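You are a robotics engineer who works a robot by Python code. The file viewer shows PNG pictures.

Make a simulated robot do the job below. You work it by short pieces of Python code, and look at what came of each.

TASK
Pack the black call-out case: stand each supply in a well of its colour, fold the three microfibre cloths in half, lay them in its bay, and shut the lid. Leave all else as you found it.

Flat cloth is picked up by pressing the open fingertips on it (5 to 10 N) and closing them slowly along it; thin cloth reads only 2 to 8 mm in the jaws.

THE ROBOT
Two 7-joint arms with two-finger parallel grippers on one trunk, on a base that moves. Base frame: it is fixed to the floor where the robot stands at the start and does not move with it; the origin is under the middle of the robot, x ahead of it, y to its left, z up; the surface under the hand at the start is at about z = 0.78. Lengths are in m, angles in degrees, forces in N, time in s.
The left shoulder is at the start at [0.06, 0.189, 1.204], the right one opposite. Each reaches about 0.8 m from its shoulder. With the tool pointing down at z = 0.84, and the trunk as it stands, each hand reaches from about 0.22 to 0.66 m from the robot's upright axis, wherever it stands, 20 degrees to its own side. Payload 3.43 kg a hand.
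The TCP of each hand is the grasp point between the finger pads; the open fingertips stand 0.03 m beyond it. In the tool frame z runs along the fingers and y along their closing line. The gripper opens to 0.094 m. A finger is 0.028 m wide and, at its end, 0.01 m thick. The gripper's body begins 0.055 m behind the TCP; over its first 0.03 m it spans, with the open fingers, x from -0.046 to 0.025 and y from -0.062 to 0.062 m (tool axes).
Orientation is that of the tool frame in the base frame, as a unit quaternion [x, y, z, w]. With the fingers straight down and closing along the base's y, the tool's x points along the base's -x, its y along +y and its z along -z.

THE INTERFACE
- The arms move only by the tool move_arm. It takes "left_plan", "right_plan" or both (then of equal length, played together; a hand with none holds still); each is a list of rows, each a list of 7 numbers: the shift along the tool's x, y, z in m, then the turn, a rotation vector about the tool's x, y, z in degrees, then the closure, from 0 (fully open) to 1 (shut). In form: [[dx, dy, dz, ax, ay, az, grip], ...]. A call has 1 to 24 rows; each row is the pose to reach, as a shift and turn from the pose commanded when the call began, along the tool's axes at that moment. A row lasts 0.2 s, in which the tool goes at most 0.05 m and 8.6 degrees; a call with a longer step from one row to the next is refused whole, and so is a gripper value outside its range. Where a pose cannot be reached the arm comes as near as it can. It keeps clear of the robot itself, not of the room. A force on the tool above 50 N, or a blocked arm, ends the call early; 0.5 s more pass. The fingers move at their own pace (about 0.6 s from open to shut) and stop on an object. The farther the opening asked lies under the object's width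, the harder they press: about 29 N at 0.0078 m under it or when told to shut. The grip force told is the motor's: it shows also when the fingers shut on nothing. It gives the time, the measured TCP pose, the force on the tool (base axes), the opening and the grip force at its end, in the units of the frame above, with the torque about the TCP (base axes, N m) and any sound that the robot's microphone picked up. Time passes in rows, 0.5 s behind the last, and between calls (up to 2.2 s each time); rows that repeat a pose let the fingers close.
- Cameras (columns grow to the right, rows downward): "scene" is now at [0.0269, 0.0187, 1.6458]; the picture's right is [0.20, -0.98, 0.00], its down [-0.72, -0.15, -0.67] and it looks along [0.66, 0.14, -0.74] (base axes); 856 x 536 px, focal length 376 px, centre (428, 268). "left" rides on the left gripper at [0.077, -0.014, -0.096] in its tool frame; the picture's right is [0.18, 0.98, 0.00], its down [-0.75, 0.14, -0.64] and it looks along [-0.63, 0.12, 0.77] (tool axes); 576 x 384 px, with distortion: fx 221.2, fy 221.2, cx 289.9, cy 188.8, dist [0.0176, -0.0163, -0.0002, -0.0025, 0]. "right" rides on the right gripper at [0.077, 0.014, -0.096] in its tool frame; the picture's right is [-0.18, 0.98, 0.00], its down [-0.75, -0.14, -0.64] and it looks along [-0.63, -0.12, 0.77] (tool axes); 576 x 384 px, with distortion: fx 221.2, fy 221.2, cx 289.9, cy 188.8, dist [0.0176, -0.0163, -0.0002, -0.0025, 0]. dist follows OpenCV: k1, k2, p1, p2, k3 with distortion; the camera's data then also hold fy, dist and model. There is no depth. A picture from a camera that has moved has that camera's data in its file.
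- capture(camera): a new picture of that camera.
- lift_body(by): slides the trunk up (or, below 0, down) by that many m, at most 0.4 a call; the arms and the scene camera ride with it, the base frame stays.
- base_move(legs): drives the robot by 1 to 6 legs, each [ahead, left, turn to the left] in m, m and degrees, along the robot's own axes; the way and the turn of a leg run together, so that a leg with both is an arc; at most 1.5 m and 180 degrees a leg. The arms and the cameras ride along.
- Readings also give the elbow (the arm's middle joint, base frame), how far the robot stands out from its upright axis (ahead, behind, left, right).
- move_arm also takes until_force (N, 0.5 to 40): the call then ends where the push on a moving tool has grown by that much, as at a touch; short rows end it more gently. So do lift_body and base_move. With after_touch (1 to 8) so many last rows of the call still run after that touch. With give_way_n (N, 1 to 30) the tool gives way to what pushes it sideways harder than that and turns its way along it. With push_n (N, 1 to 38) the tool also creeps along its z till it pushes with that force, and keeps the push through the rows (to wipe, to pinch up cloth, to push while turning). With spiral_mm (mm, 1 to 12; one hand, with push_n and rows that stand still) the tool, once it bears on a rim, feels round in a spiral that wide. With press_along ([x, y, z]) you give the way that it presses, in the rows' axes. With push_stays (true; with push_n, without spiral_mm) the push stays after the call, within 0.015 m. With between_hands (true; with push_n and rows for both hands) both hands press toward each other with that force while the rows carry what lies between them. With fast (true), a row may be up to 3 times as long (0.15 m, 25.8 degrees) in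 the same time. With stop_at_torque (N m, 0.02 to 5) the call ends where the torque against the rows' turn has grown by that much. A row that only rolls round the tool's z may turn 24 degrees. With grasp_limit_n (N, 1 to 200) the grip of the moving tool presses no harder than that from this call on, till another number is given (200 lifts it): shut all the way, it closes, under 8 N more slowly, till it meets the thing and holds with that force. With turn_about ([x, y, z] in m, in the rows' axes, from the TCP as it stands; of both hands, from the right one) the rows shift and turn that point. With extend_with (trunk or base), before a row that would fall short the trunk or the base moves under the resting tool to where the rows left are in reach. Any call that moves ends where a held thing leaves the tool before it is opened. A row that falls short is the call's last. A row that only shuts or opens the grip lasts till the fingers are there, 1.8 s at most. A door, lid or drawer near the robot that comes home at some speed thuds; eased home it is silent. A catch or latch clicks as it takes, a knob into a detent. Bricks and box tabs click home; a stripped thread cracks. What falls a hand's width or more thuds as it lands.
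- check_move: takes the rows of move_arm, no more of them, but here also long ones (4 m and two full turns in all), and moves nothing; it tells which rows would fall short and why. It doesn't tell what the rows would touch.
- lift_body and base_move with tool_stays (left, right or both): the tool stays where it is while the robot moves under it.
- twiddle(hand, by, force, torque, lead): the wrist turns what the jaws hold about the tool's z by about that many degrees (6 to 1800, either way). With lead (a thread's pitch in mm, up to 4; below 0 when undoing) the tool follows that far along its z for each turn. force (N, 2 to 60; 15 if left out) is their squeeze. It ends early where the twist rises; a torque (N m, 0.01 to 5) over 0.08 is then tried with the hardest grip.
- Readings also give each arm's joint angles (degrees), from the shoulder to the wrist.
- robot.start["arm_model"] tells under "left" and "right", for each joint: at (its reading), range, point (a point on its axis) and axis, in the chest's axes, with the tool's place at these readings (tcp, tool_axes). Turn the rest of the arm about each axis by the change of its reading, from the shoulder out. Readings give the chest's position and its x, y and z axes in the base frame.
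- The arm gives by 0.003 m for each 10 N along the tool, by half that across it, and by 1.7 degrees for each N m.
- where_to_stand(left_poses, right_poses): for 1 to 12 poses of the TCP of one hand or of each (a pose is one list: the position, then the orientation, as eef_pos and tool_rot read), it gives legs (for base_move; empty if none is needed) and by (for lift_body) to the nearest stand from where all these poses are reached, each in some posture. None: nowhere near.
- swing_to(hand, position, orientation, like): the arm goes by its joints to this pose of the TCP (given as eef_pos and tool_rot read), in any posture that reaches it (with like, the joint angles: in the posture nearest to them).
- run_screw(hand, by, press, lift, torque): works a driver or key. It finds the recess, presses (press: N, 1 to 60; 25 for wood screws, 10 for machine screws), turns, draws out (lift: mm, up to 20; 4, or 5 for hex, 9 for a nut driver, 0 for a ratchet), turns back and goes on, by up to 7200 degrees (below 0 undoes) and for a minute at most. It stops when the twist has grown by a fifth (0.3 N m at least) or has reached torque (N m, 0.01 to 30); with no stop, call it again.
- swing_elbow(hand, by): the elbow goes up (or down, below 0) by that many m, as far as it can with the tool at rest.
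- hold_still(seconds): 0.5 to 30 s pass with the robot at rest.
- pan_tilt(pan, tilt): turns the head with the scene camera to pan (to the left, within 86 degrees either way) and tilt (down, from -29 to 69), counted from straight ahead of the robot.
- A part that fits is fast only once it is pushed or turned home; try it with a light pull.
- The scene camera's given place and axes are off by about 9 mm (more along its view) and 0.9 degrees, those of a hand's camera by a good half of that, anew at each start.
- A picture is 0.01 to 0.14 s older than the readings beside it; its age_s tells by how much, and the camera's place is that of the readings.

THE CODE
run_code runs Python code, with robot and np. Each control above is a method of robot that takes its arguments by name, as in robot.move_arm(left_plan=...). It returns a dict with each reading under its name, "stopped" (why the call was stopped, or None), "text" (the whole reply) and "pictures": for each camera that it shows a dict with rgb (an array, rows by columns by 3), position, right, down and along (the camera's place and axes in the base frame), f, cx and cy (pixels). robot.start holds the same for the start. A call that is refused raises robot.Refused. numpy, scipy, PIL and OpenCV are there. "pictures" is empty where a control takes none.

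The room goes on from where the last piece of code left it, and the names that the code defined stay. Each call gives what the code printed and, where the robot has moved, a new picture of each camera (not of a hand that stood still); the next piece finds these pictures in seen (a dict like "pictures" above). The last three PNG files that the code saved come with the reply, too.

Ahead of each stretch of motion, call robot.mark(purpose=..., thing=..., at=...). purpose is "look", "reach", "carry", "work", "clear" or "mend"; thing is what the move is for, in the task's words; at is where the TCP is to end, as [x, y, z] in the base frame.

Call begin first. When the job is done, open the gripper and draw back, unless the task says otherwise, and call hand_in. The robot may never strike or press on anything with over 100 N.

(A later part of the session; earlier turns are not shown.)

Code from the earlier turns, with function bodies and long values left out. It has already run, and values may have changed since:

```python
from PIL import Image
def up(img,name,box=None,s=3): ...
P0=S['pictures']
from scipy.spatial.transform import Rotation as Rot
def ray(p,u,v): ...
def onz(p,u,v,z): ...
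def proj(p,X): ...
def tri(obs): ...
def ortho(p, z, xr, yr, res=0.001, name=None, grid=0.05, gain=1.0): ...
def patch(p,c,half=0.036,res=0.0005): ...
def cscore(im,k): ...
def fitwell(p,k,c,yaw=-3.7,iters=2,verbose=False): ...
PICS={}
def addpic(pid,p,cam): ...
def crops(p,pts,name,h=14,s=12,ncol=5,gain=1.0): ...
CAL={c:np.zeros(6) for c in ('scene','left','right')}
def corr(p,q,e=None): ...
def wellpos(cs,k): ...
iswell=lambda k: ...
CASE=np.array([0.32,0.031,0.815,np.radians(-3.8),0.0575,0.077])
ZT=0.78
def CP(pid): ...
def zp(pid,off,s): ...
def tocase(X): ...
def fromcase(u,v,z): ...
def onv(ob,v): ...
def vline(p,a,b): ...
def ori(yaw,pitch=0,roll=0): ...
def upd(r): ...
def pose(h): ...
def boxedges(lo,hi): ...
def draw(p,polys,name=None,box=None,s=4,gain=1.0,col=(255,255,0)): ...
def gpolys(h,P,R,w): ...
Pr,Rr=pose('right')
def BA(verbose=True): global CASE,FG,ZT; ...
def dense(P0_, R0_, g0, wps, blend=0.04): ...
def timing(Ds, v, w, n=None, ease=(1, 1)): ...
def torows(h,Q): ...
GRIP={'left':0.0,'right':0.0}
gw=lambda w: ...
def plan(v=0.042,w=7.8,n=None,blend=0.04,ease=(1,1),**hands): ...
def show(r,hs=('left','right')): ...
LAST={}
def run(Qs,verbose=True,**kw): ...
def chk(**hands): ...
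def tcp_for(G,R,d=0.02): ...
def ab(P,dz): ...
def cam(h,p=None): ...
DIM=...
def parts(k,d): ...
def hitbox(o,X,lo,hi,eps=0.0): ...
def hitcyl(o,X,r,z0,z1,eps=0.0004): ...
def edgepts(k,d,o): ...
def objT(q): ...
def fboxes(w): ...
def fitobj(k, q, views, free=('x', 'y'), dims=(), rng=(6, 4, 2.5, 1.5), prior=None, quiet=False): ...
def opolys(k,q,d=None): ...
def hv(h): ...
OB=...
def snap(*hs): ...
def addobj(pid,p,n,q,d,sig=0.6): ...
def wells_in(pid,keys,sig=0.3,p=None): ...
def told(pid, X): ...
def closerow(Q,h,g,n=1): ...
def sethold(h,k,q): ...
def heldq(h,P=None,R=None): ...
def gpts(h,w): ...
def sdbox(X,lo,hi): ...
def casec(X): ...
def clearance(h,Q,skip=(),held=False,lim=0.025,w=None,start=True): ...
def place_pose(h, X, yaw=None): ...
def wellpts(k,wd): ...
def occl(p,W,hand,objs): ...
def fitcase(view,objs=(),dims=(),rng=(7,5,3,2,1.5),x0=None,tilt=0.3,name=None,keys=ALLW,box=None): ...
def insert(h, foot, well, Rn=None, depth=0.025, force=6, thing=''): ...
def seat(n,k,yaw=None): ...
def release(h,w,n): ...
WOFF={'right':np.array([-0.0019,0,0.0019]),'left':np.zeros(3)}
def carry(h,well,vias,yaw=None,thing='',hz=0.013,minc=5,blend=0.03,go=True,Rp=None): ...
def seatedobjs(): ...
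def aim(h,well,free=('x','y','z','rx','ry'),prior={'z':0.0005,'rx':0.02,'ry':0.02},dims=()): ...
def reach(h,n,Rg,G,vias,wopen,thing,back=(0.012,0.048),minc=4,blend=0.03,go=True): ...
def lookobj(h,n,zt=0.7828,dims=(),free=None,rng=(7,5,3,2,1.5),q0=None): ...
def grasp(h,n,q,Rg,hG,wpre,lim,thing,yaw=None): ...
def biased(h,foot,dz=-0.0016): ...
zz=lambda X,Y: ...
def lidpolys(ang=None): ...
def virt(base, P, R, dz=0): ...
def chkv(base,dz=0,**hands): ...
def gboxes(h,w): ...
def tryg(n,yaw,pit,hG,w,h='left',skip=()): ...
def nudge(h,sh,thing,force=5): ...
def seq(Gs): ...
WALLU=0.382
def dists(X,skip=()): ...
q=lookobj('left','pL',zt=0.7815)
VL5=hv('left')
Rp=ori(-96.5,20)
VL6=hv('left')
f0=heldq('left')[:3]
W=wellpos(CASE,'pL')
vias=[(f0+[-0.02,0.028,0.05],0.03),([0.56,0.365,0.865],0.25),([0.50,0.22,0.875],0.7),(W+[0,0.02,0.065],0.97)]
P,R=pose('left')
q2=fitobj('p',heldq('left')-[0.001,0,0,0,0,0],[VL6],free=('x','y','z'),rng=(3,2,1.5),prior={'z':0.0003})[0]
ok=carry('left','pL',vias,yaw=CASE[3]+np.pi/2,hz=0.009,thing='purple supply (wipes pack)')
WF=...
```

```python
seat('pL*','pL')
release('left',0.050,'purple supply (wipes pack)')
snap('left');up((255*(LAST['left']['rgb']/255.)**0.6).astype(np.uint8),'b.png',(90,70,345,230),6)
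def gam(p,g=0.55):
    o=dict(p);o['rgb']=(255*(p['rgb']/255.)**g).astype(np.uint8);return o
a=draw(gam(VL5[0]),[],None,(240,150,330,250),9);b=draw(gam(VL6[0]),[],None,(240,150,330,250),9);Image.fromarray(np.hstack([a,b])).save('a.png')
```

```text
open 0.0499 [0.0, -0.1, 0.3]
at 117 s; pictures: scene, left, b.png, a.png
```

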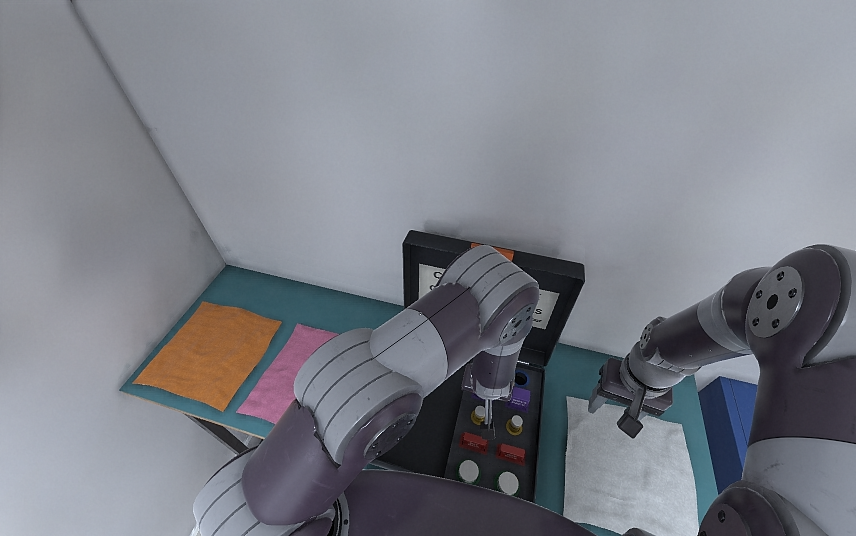

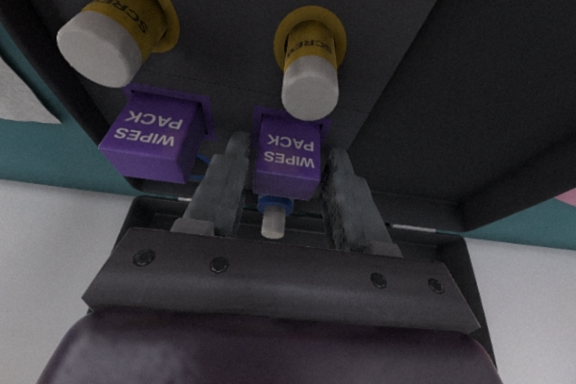

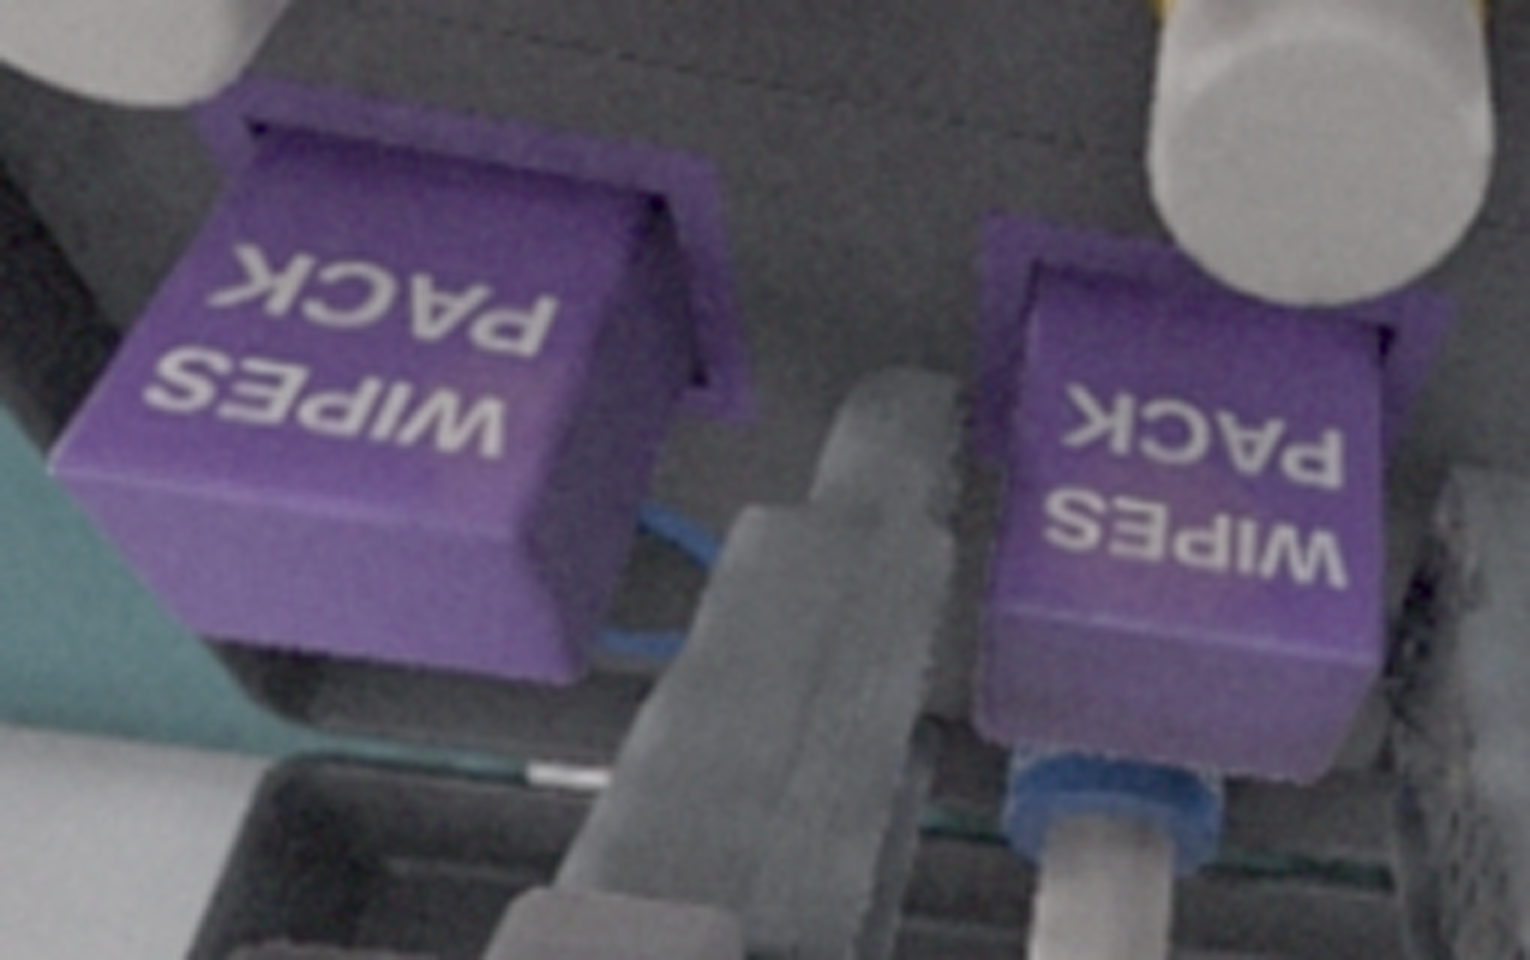

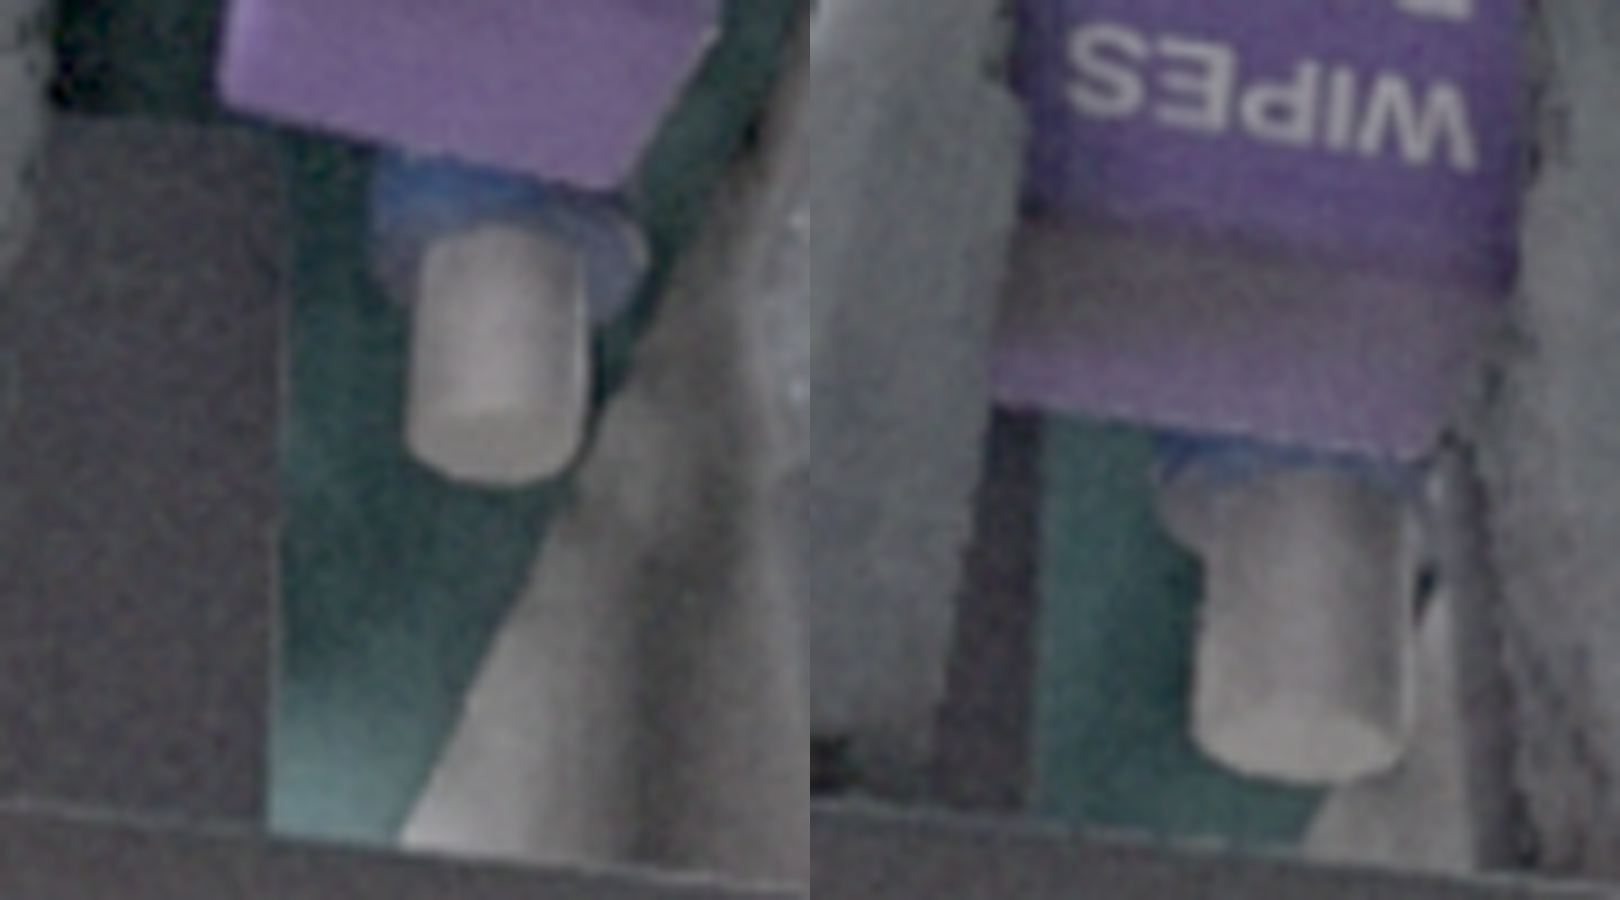

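```python
for pid in('scene1',): draw(gam(PICS[pid],0.7),[],'a.png',(350,185,530,245),9)
PS3=cam('scene',seen['scene'])
for V_,pts in((VL5,[(271.6,164),(271.8,200),(269.6,241),(247,162.5)]),(VL6,[(265.6,197),(265,239)])):
    for uv in pts:
        o,dv=ray(V_[0],*uv);c0=casec(np.array([o,o+dv]));d_=c0[1]-c0[0];print(uv,c0[0]+d_*(0.294-c0[0][1])/d_[1])
print(PICS.keys())
```

```text
(271.6, 164) [0.306  0.294  0.8201]
(271.8, 200) [0.3104 0.294  0.86  ]
(269.6, 241) [0.3126 0.294  0.8977]
(247, 162.5) [0.2822 0.294  0.8226]
(265.6, 197) [0.3065 0.294  0.8287]
(265, 239) [0.31   0.294  0.8626]
dict_keys(['scene0', 'left0', 'right0', 'right1', 'scene1', 'left1', 'scene2'])
at 117 s; pictures: a.png
```

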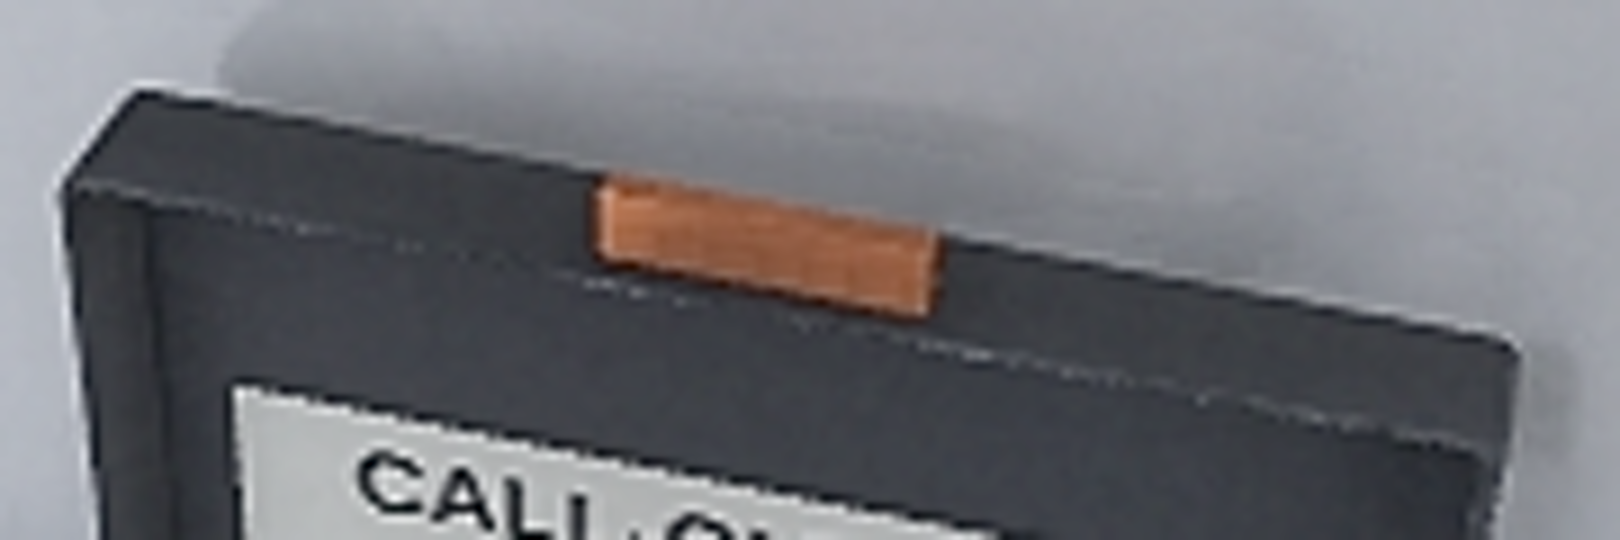

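```python
PS3=cam('scene');addpic('scene3',LAST['scene'],'scene')
print(LAST['scene']['position'])
draw(gam(PS3,0.7),[],'a.png',(395,222,595,292),8)
for k in('pL','rL','bR'):
    print(k,fitwell(PS3,k,wellpos(CASE,k))[1]-wellpos(CASE,k))
a=draw(gam(PICS['scene1'],0.7),[],None,(408,198,463,228),16);b=draw(gam(PS3,0.7),[],None,(465,237,520,267),16);Image.fromarray(np.hstack([a,b])).save('b.png')
```

```text
[0.1208 0.1462 1.6461]
pL [ 0.0007 -0.0001  0.    ]
rL [ 0.0005 -0.0002  0.    ]
bR [ 0.0002 -0.0001  0.    ]
at 117 s; pictures: a.png, b.png
```

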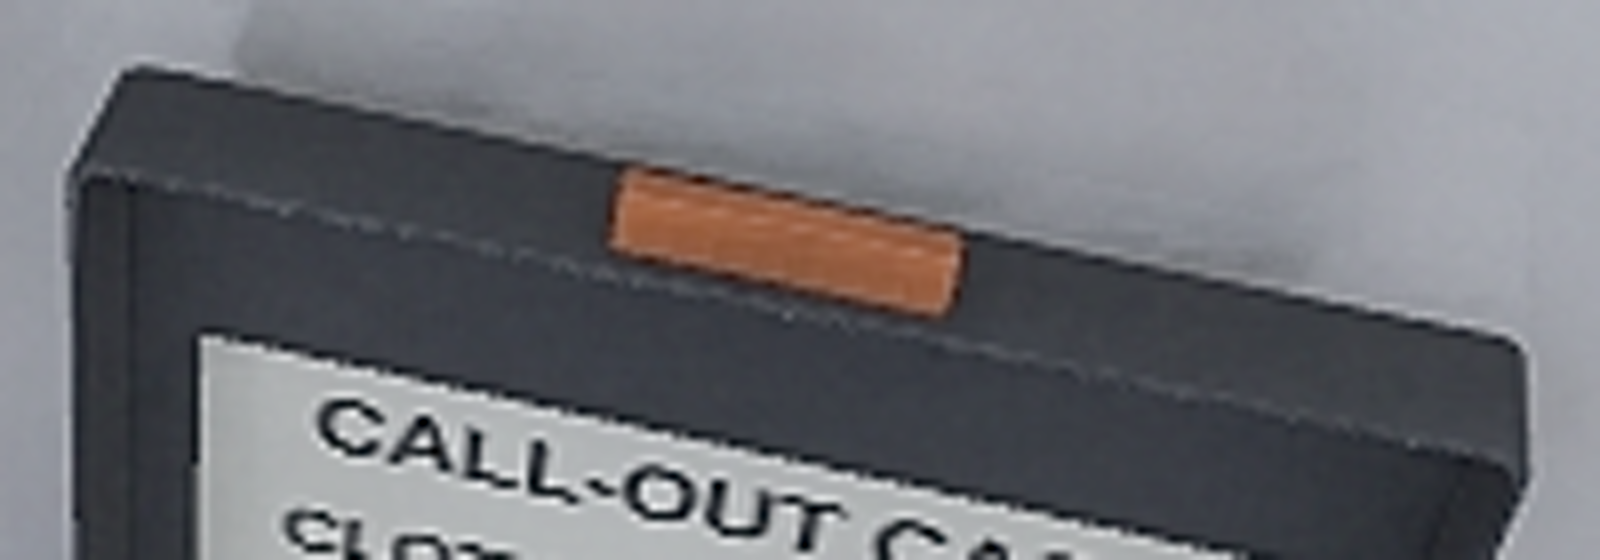

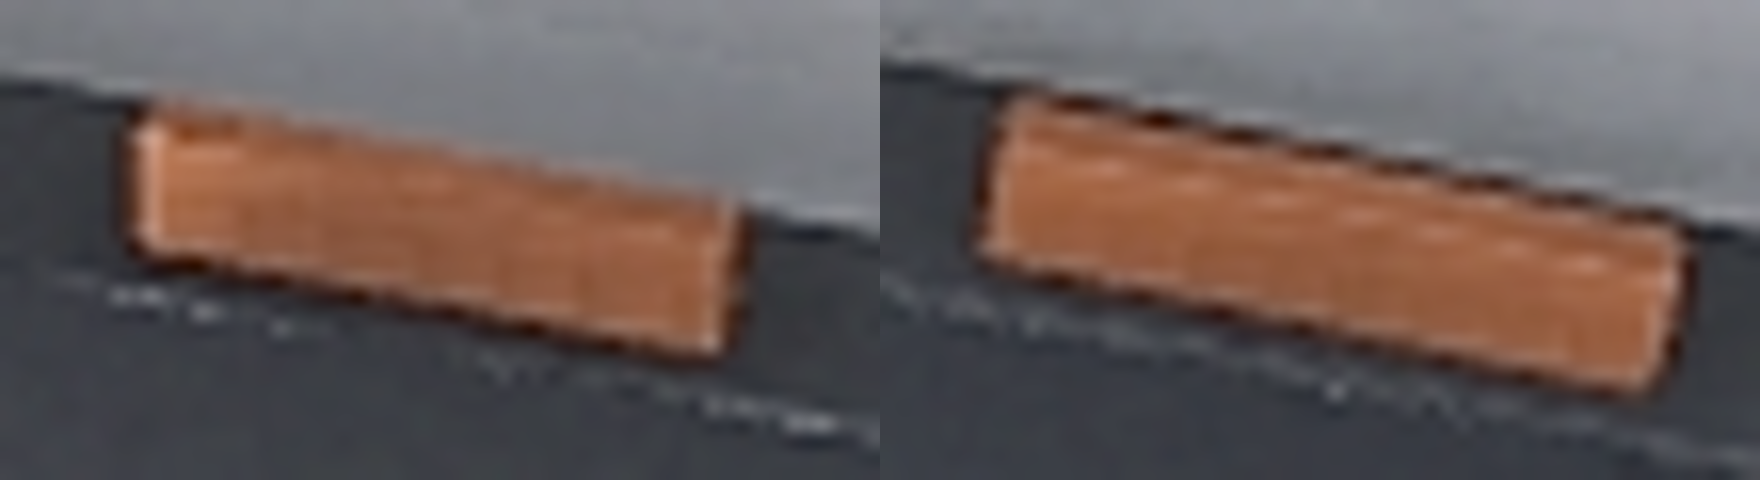

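```python
A_=zp('scene1',(408,198),16);B_=lambda X,Y:(PS3,465+(X+.5)/16-.5,237+(Y+.5)/16-.5)
for nm,a,b in [('BL',(132,252),(98,257)),('BR',(724,362),(776,397)),('TL',(134,142),(118,150)),('TR',(738,240),(808,280)),('backL',(146,97),(133,98)),('backR',(745,200),(810,228))]:
    X,e=tri([A_(*a),B_(*b)]);print(nm,tocase(X),e)
A2=zp('scene1',(350,185),9);B2=lambda X,Y:(PS3,395+(X+.5)/8-.5,222+(Y+.5)/8-.5)
for nm,a,b in [('rim TL',(62,185),(68,170)),('back TL',(135,88),(128,64)),('back TR',(1522,345),(1528,345)),('rim TR',(1505,455),(1530,465)),('label TL',(232,383),(200,333))]:
    X,e=tri([A2(*a),B2(*b)]);print(nm,tocase(X),e)
```

```text
BL [0.2993 0.1629 1.118 ] [0.0006, 0.0006]
BR [0.2965 0.0813 1.1206] [0.0005, 0.0005]
TL [0.2985 0.162  1.1374] [0.0005, 0.0005]
TR [0.2972 0.081  1.1403] [0.0002, 0.0002]
backL [0.3032 0.1617 1.1414] [0.0006, 0.0006]
backR [0.3054 0.0818 1.1403] [0.0004, 0.0004]
rim TL [0.2942 0.2982 1.1132] [0.0002, 0.0002]
back TL [0.3355 0.2957 1.1129] [0.0, 0.0]
back TR [ 0.3317 -0.0523  1.1152] [0.0001, 0.0001]
rim TR [ 0.2937 -0.0529  1.1148] [0.0002, 0.0002]
label TL [0.3229 0.2735 1.0298] [0.0001, 0.0001]
at 117 s; pictures: none, as the robot has not moved
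```

```python
LIDANG=95.8;HINGE=(0.264,0.824);CU=(-0.034,0.260);CV=(-0.053,0.298);RIMZ=0.824;LT=0.043;LL=0.293
def lidpt(s,v,t,ang=None):
    a=np.radians(LIDANG if ang is None else ang);return fromcase(HINGE[0]-s*np.cos(a)+t*np.sin(a),v,HINGE[1]+s*np.sin(a)+t*np.cos(a))
TAB=((LL,0.081,0.003),(LL+0.023,0.162,0.012))
def dists(X,skip=()):
    C=casec(X);D={}
    a=np.radians(LIDANG);du=C[:,0]-HINGE[0];dz=C[:,2]-HINGE[1]
    Lc=np.c_[-du*np.cos(a)+dz*np.sin(a),C[:,1],du*np.sin(a)+dz*np.cos(a)]
    D['lid']=np.min([sdbox(Lc,(0,CV[0],LT-0.005),(LL,CV[1],LT)),sdbox(Lc,(0,CV[0],0),(LL,CV[0]+0.005,LT)),sdbox(Lc,(0,CV[1]-0.005,0),(LL,CV[1],LT)),sdbox(Lc,(LL-0.005,CV[0],0),(LL,CV[1],LT)),sdbox(Lc,(0,CV[0],0),(0.005,CV[1],LT))],0)
    D['tab']=sdbox(Lc,*TAB)
    D['rim']=np.min([sdbox(C,(CU[0],CV[0],0.78),(CU[1],CV[0]+0.005,RIMZ)),sdbox(C,(CU[0],CV[1]-0.005,0.78),(CU[1],CV[1],RIMZ)),sdbox(C,(CU[0],CV[0],0.78),(CU[0]+0.005,CV[1],RIMZ)),sdbox(C,(CU[1]-0.005,CV[0],0.78),(CU[1],CV[1],RIMZ))],0)
    D['foam']=sdbox(C,(CU[0],CV[0],0.78),(CU[1],0.124,CASE[2]));D['wall']=WALLU-C[:,0];D['lwall']=0.928-C[:,1];D['table']=sdbox(C,(-0.046,-0.416,0.75),(0.374,0.921,ZT))
    for n,q in OB.items():
        t,R=objT(q);Y=R.inv().apply(X-t);dd=[]
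        for pt in parts(n[0],DIM[n[0]]):
            if pt[0]=='b': dd.append(sdbox(Y,pt[1],pt[2]))
            else: dd.append(sdbox(np.c_[np.hypot(Y[:,0],Y[:,1]),0*Y[:,0],Y[:,2]],(-pt[1],-1,pt[2]),(pt[1],1,pt[3])))
        D[n]=np.min(dd,0)
    return {k:float(v.min()) for k,v in D.items() if k not in skip}
def lidpolys(ang=None):
    L=[np.array([lidpt(*x,ang=ang) for x in np.linspace(p1,p2,12)]) for bx in(((0,CV[0],0),(LL,CV[1],LT)),TAB) for p1,p2 in boxedges(*bx)]
    for p1,p2 in boxedges((CU[0],CV[0],ZT),(CU[1],CV[1],RIMZ)): L.append(np.array([fromcase(*x) for x in np.linspace(p1,p2,12)]))
    return L
draw(gam(PS3,0.7),lidpolys(),'a.png',(340,215,610,500),4)
DIM['p']=dict(a=0.019,b=0.0125,H=0.0625)
OB['bL2']=np.array([0.6748,0.2945,ZT,0,0,0]);CY=np.degrees(CASE[3])
for ang in(95.8,75,68,60):
    LIDANG=ang
    for yaw,pit in((-80,40),(-74,40),(-80,48)):
        R=ori(yaw,pit);P=tcp_for(ab(OB['bL2'][:3],0.0685),R,0.022);hor=Rot.from_euler('z',yaw,degrees=True).apply([1,0,0])
        print(ang,yaw,pit,end=' ');clearance('left',[np.r_[P-hor*0.04+[0,0,0.015],R.as_quat(),gw(0.028)],np.r_[P,R.as_quat(),gw(0.028)]],start=False)
LIDANG=95.8
def tabpose(ang,pit):
    R=ori(CY,pit);G=lidpt(LL+0.018,0.1215,0.0075,ang);return tcp_for(G,R,0.022),R
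for p0,p1 in((40,60),(45,60),(35,50)):
    P0_,R0_=tabpose(95.8,p0);L=[(P0_-R0_.apply([0,0,0.05]),R0_)]+[tabpose(95.8+(68-95.8)*f,p0+(p1-p0)*f) for f in(0,0.33,0.66,1)]
    print(p0,p1,chk(right=L))
    for f in(0,1):
        LIDANG=95.8+(68-95.8)*f;P_,R_=tabpose(LIDANG,p0+(p1-p0)*f);clearance('right',[np.r_[P_,R_.as_quat(),0]]*2,start=False)
    LIDANG=95.8
```

```text
95.8 -80 40 clear mm (row): {'lid': (-2, 1.0), 'wall': (7, 1.0), 'bL2': (2, 1.0)}
95.8 -74 40 clear mm (row): {'lid': (-2, 0.75), 'wall': (10, 1.0), 'bL2': (2, 1.0)}
95.8 -80 48 clear mm (row): {'lid': (-2, 1.0), 'wall': (10, 1.0), 'bL2': (2, 1.0)}
75 -80 40 clear mm (row): {'lid': (-2, 1.0), 'wall': (7, 1.0), 'bL2': (2, 1.0)}
75 -74 40 clear mm (row): {'lid': (-2, 1.0), 'wall': (10, 1.0), 'bL2': (2, 1.0)}
75 -80 48 clear mm (row): {'lid': (-2, 1.0), 'wall': (10, 1.0), 'bL2': (2, 1.0)}
68 -80 40 clear mm (row): {'lid': (0, 1.0), 'wall': (7, 1.0), 'bL2': (2, 1.0)}
68 -74 40 clear mm (row): {'lid': (-1, 1.0), 'wall': (10, 1.0), 'bL2': (2, 1.0)}
68 -80 48 clear mm (row): {'lid': (-1, 1.0), 'wall': (10, 1.0), 'bL2': (2, 1.0)}
60 -80 40 clear mm (row): {'lid': (2, 1.0), 'wall': (7, 1.0), 'bL2': (2, 1.0)}
60 -74 40 clear mm (row): {'lid': (-1, 1.0), 'wall': (10, 1.0), 'bL2': (2, 1.0)}
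60 -80 48 clear mm (row): {'lid': (1, 1.0), 'wall': (10, 1.0), 'bL2': (2, 1.0)}
40 60 right hand would fall short: row 1, 2, 3, 4, 5 (row 1: the arm would meet the other arm; short by 0.153 m and 17.0 degrees; the last pose is in reach with the trunk moved by -0.3 m; with extend_with the robot looks for a place from which the rows are in reach)
clear mm (row): {'lid': (2, 0.0), 'tab': (6, 0.0)}
clear mm (row): {'lid': (3, 0.0), 'tab': (6, 0.0)}
45 60 right hand would fall short: row 1, 2, 3, 4, 5 (row 1: the arm would meet the other arm; short by 0.15 m and 19.0 degrees; the last pose is in reach with the trunk moved by -0.3 m; with extend_with the robot looks for a place from which the rows are in reach)
clear mm (row): {'lid': (2, 0.0), 'tab': (6, 0.0)}
clear mm (row): {'lid': (3, 0.0), 'tab': (6, 0.0)}
35 50 right hand would fall short: row 1, 2, 3, 4, 5 (row 1: the arm would meet the other arm; short by 0.156 m and 15.0 degrees; the last pose is in reach with the trunk moved by -0.25 m; with extend_with the robot looks for a place from which the rows are in reach)
clear mm (row): {'lid': (3, 0.0), 'tab': (7, 0.0)}
clear mm (row): {'lid': (5, 0.0), 'tab': (6, 0.0)}
at 117 s; pictures: scene, a.png
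```

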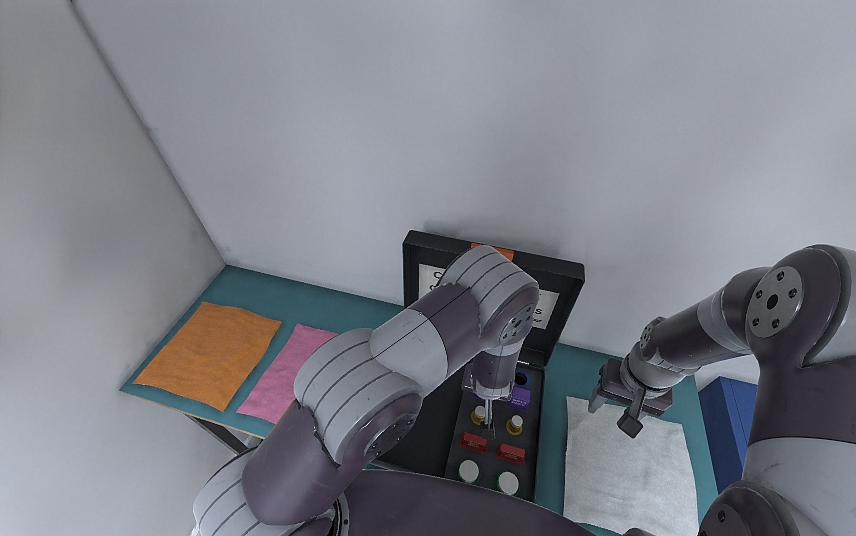

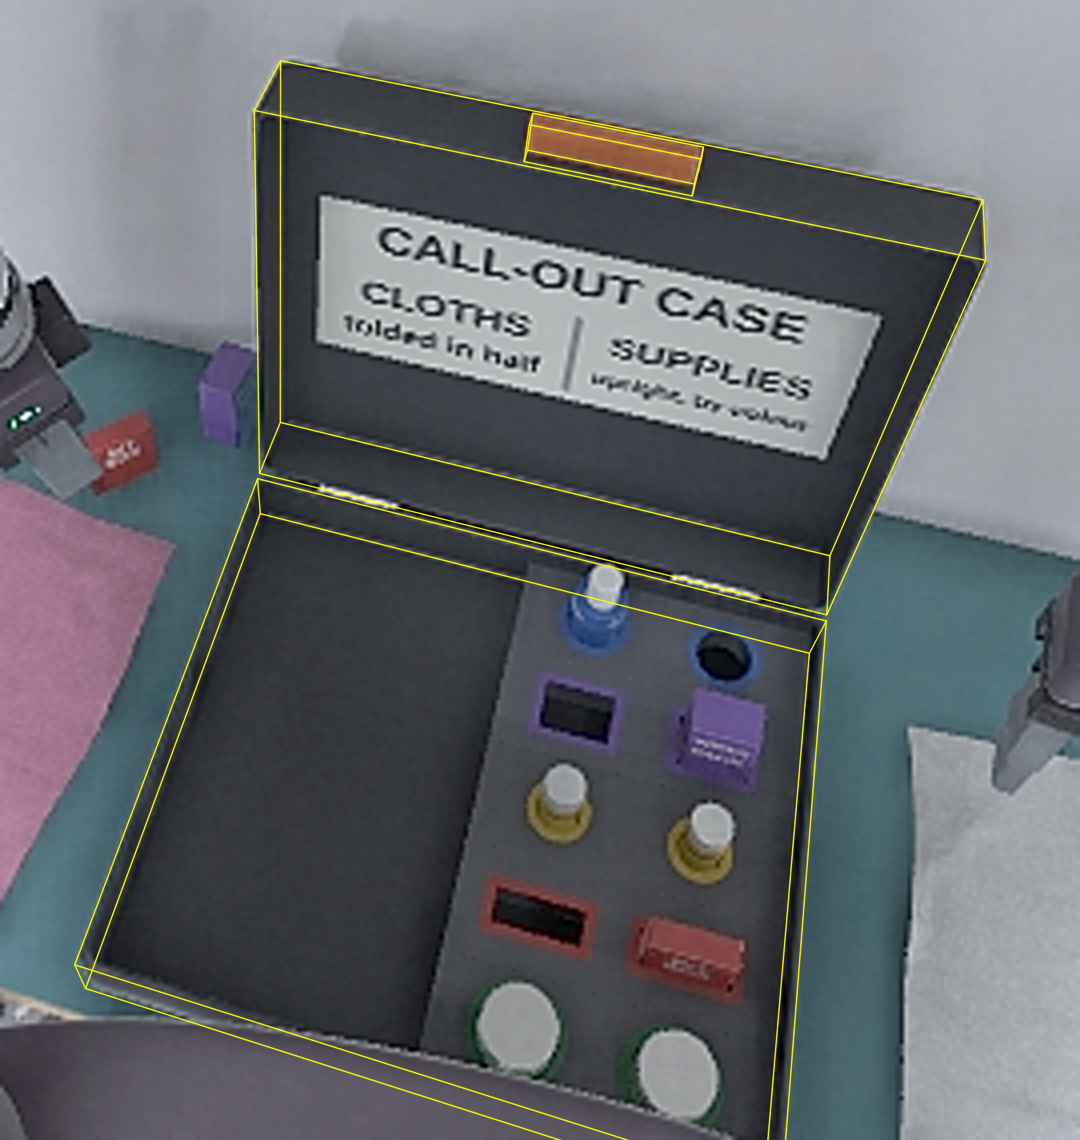

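```python
p_=corr(P0['right'],CAL['right'])
for uv in [(427.5,139.7),(411.5,139.7),(392,116),(406,130),(160.5,182),(173.5,177),(187,153)]:
    o,dv=ray(p_,*uv);o=Rr.inv().apply(o-Pr);dv=Rr.inv().apply(dv);print(uv,[np.round(o+dv*(x-o[0])/dv[0],4) for x in (0.012,0.014)])
```

```text
(427.5, 139.7) [array([0.012 , 0.0635, 0.0026]), array([ 0.014 ,  0.0617, -0.0005])]
(411.5, 139.7) [array([0.012 , 0.0577, 0.0047]), array([0.014 , 0.0561, 0.0015])]
(392, 116) [array([0.012 , 0.0583, 0.0311]), array([0.014 , 0.0567, 0.027 ])]
(406, 130) [array([0.012 , 0.0589, 0.0139]), array([0.014 , 0.0572, 0.0104])]
(160.5, 182) [array([ 0.012 , -0.064 ,  0.0033]), array([ 0.014 , -0.0612,  0.0001])]
(173.5, 177) [array([ 0.012 , -0.0581,  0.006 ]), array([ 0.014 , -0.0555,  0.0027])]
(187, 153) [array([ 0.012 , -0.0599,  0.0301]), array([ 0.014 , -0.0573,  0.026 ])]
at 117 s; pictures: none, as the robot has not moved
```

```python
def gboxes(h,w):
    s=1 if h=='right' else -1;b=[]
    for g in(1,-1):
        b+=[((-0.014,g*w/2,0.004),(0.014,g*(w/2+0.0105),0.03)),((-0.015,g*w/2,-0.065),(0.015,g*(w/2+0.0165),0.004))]
    b+=[((-0.046,-0.048,-0.1),(0.027,0.048,-0.055)),((-0.03,-0.04,-0.24),(0.03,0.04,-0.1)),((-0.04,-0.03,-0.24),(0.04,0.03,-0.1)),((0.062,s*0.015-0.018,-0.122),(0.097,s*0.015+0.018,-0.082))]
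    return b
def gpts(h,w,st=0.004):
    return np.vstack([np.linspace(a,b,max(2,int(np.linalg.norm(b-a)/st)+1)) for lo,hi in gboxes(h,w) for a,b in boxedges(lo,hi)])
for ang in(95.8,70,60,52):
    LIDANG=ang
    for yaw,pit in((-90,45),(-84,42),(-80,42)):
        R=ori(yaw,pit);P=tcp_for(ab(OB['bL2'][:3],0.0685),R,0.023)+R.apply([0,0.002,0]);X=P+R.apply(gpts('left',0.028));D=dists(X)
        print(ang,yaw,pit,{k:round(v*1000,1) for k,v in D.items() if v<0.02},round(float(R.apply([0,1,0])[0]),2))
LIDANG=95.8
```

```text
95.8 -90 45 {'lid': -2.4, 'wall': 1.4, 'bL2': 2.7} 1.0
95.8 -84 42 {'lid': -2.4, 'wall': 3.6, 'bL2': 2.9} 0.99
95.8 -80 42 {'lid': -2.4, 'wall': 5.6, 'bL2': 2.9} 0.98
70 -90 45 {'lid': 4.8, 'wall': 1.4, 'bL2': 2.7} 1.0
70 -84 42 {'lid': 4.2, 'wall': 3.6, 'bL2': 2.9} 0.99
70 -80 42 {'lid': 3.8, 'wall': 5.6, 'bL2': 2.9} 0.98
60 -90 45 {'lid': 8.7, 'wall': 1.4, 'bL2': 2.7} 1.0
60 -84 42 {'lid': 6.6, 'wall': 3.6, 'bL2': 2.9} 0.99
60 -80 42 {'lid': 5.7, 'wall': 5.6, 'bL2': 2.9} 0.98
52 -90 45 {'lid': 11.6, 'wall': 1.4, 'bL2': 2.7} 1.0
52 -84 42 {'lid': 9.1, 'wall': 3.6, 'bL2': 2.9} 0.99
52 -80 42 {'lid': 7.1, 'wall': 5.6, 'bL2': 2.9} 0.98
at 117 s; pictures: none, as the robot has not moved
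```

```python
Rb2=ori(-80,45);Gb=ab(OB['bL2'][:3],0.0685);Pb2=tcp_for(Gb,Rb2,0.023)+Rb2.apply([0,0.001,0]);hor=Rot.from_euler('z',-80,degrees=True).apply([1,0,0]);preb=Pb2-hor*0.045+[0,0,0.012]
P,R=pose('left');Pr_,Rr2=pose('right');gl=gw(0.028)
Pt,Rt=tabpose(95.8,38);pret=Pt-Rt.apply([0,0,0.04])
LW=[(P+[-0.003,0,0.06],R,GRIP['left']),(np.array([0.52,0.35,0.93]),ori(-50,30),gl),(preb+[-0.03,0.02,0.015],ori(-76,43),gl),(preb,Rb2,gl)]
Ql=plan(left=LW,blend=0.03)['left'];n=len(Ql)
Qr=plan(right=[(np.array([0.47,-0.07,1.17]),ori(0,22),gw(0.08)),(pret+[-0.02,-0.03,0.012],ori(CY,36),0),(pret,Rt,0)],blend=0.04)['right']
lag=max(n-len(Qr),5);Qr=np.vstack([np.r_[Pr_,Rr2.as_quat(),GRIP['right']]]*lag+[Qr]);Ql=np.vstack([Ql]+[Ql[-1]]*(len(Qr)-n));print(n,len(Qr))
clearance('left',Ql);clearance('right',Qr)
toP=lambda Q:[(q[:3],Rot.from_quat(q[3:7])) for q in Q]
arc=[tabpose(a,p) for a,p in((95.8,38),(83,38),(70,38),(58,38))]
print(chk(left=toP(Ql)+[(preb,Rb2)]*4+[(Pb2,Rb2)],right=toP(Qr)+arc+[arc[-1]]))
Rw=ori(-45,45);Pw=tcp_for(ab(wellpos(CASE,'bR'),0.0685-0.0195),Rw,0.023);print(chk(left=toP(Ql)+[(np.array([0.54,0.36,0.95]),ori(-65,45)),(ab(Pw,0.085),Rw),(Pw,Rw)]))
clearance('left',[np.r_[ab(Pw,0.085),Rw.as_quat(),gl],np.r_[Pw,Rw.as_quat(),gl]],start=False)
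```

```text
14 17
clear mm (row): {'lid': (15, 14.0), 'foam': (17, 0.0), 'wall': (18, 14.0), 'pR*': (15, 0.0), 'pL*': (4, 1.0)}
clear mm (row): {}
every row is in reach
every row is in reach
clear mm (row): {'lid': (25, 1.0), 'rim': (21, 1.0), 'bL*': (25, 1.0), 'pR*': (10, 1.0), 'yL*': (18, 1.0)}
at 117 s; pictures: scene
```

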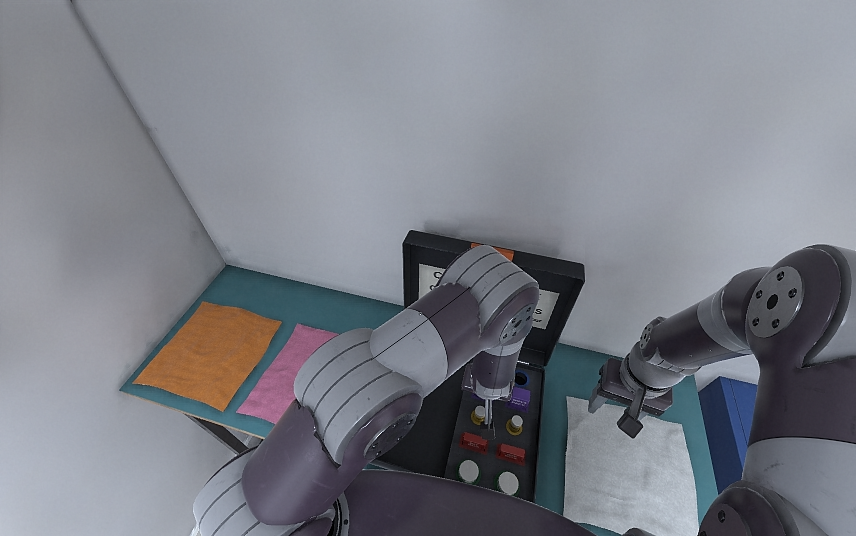

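```python
robot.mark(purpose='reach',thing='blue supply (bottle) behind the lid, and the lid tab',at=list(map(float,Pb2)))
r=run({'left':Ql,'right':Qr});snap('left','right')
VL7=hv('left');qb=fitobj('b',OB['bL2'],[VL7],free=('x','y'),rng=(5,3,2,1.5))[0];qb2=fitobj('b',qb,[VL7],free=('x','y','z'),rng=(2,1.5))[0];print(tocase(qb[:3]))
draw(gam(VL7[0],0.6),opolys('b',qb)+lidpolys(),'a.png',(190,20,400,240),5)
draw(gam(cam('right'),0.7),lidpolys(),'b.png',(100,0,500,260),4)
```

```text
t 121.9 stopped: None
left [0.6653, 0.3559, 0.8784] [0.594, 0.707, -0.246, 0.294] F [0.0, 0.1, 0.3] w 0.0288 gf 0.0 q [20.4, 83.1, 0.2, 56.5, -128.5, -62.8, 45.3]
right [0.5957, 0.1315, 1.1819] [0.032, 0.945, -0.014, 0.326] F [-0.9, 0.1, -0.5] w 0.0936 gf 0.1 q [-32.6, 1.1, 38.1, 84.5, -44.4, 32.1, 69.9]
  > left joints allow a turn about the tool's z of: [220.0, -120.0]
  > right joints allow a turn about the tool's z of: [100.0, -250.0]
  err mm [0.2 0.9 0.2] deg [-0.07 -0.1  -0.04] chest z 1.2055
  err mm [-0.4  0.1  0.4] deg [-0.33 -0.06 -0.1 ] chest z 1.2055
b pos [0.6739 0.295  0.7814] yaw/tilt [0. 0. 0.] {} n 112 med 0.29
b pos [0.6736 0.2963 0.782 ] yaw/tilt [0. 0. 0.] {} n 120 med 0.27
[0.3312 0.29   0.7814]
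at 122 s; pictures: scene, right, left, a.png, b.png
```

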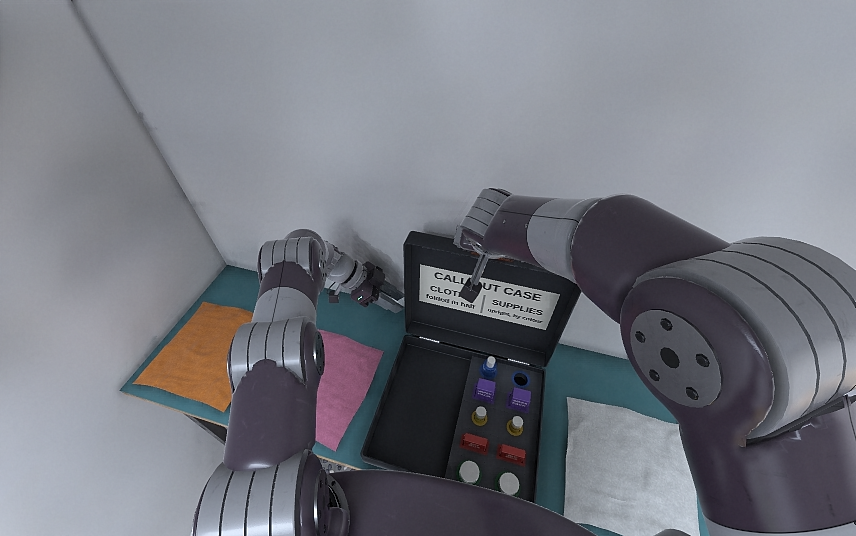

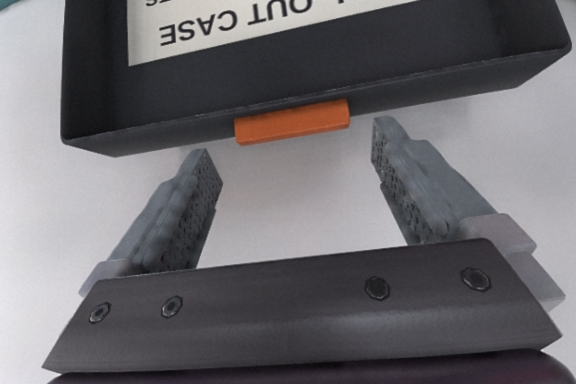

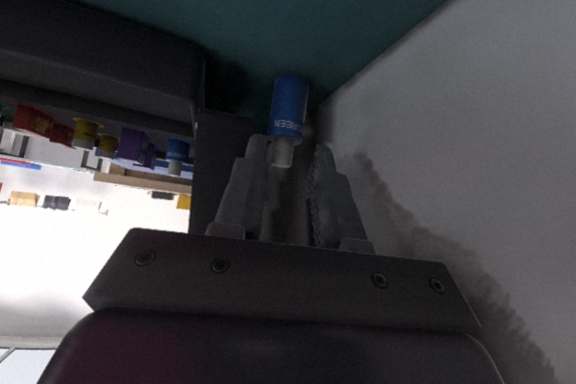

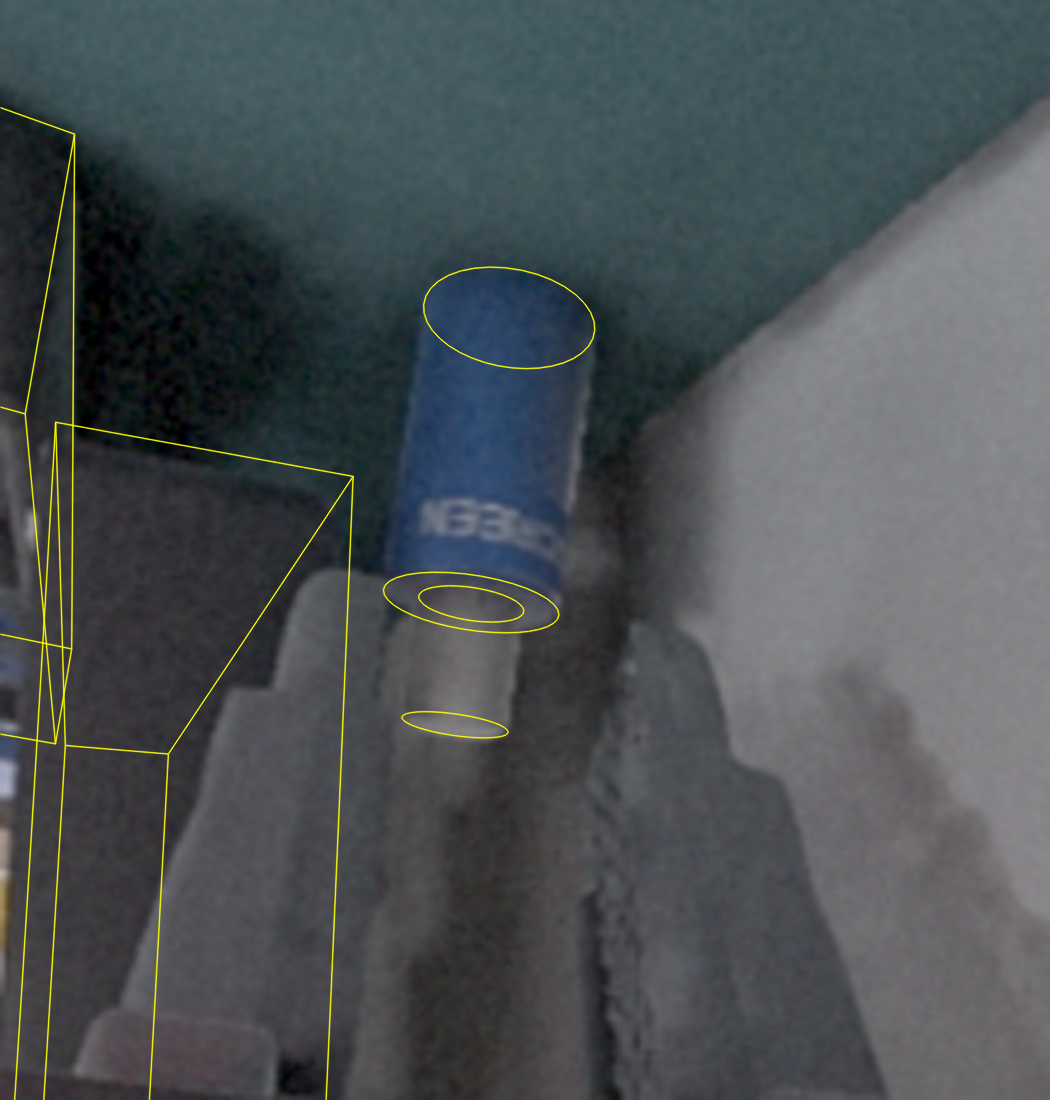

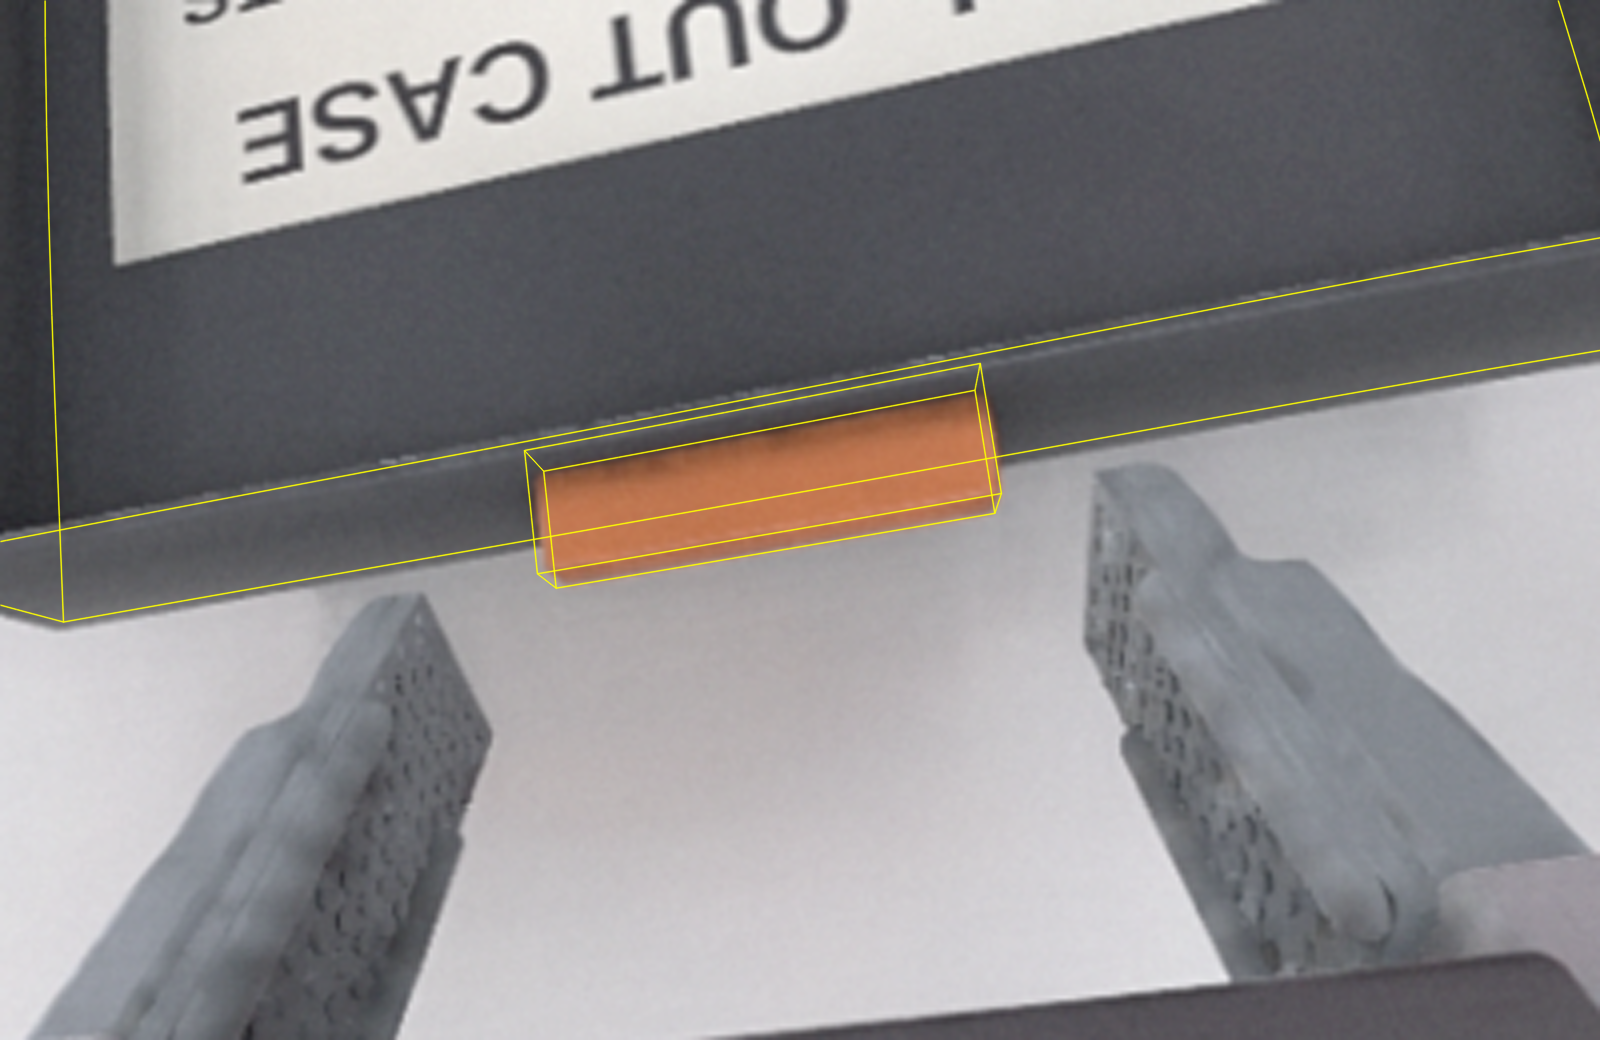

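```python
VR7=hv('right');C_=lambda X,Y:(VR7[0],100+(X+.5)/4-.5,(Y+.5)/4-.5)
def tolid(X):
    C=tocase(X);a=np.radians(LIDANG);du=C[0]-HINGE[0];dz=C[2]-HINGE[1];return np.array([-du*np.cos(a)+dz*np.sin(a),C[1],du*np.sin(a)+dz*np.cos(a)])
for nm,a,b,c in [('BL',(132,252),(98,257),(986,394)),('BR',(724,362),(776,397),(534,480)),('backL',(146,97),(133,98),(997,511)),('backR',(745,200),(810,228),(552,588))]:
    X,e=tri([A_(*a),B_(*b),C_(*c)]);print(nm,tolid(X),e)
for nm,a,b,c in [('rim TL',(62,185),(68,170),(570,44)),('rim TR',(1505,455),(1530,465),(61,142)),('back TR',(1522,345),(1528,345),(113,157))]:
    X,e=tri([A2(*a),B2(*b),(VR7[0],*c)]);print(nm,tolid(X),e)
draw(gam(VR7[0],0.7),[],'b.png',(220,80,370,160),10)
```

```text
BL [0.2985 0.1622 0.0025] [0.0008, 0.0005, 0.0003]
BR [0.298  0.0816 0.0034] [0.0008, 0.0005, 0.0008]
backL [0.3163 0.1625 0.0114] [0.0008, 0.0008, 0.0003]
backR [0.3174 0.0816 0.0104] [0.0006, 0.0007, 0.0011]
rim TL [ 0.293   0.2969 -0.003 ] [0.0009, 0.0006, 0.0013]
rim TR [ 0.2947 -0.0524 -0.0032] [0.0003, 0.0007, 0.0005]
back TR [ 0.2956 -0.0524  0.0394] [0.0003, 0.0003, 0.0004]
at 122 s; pictures: b.png
```

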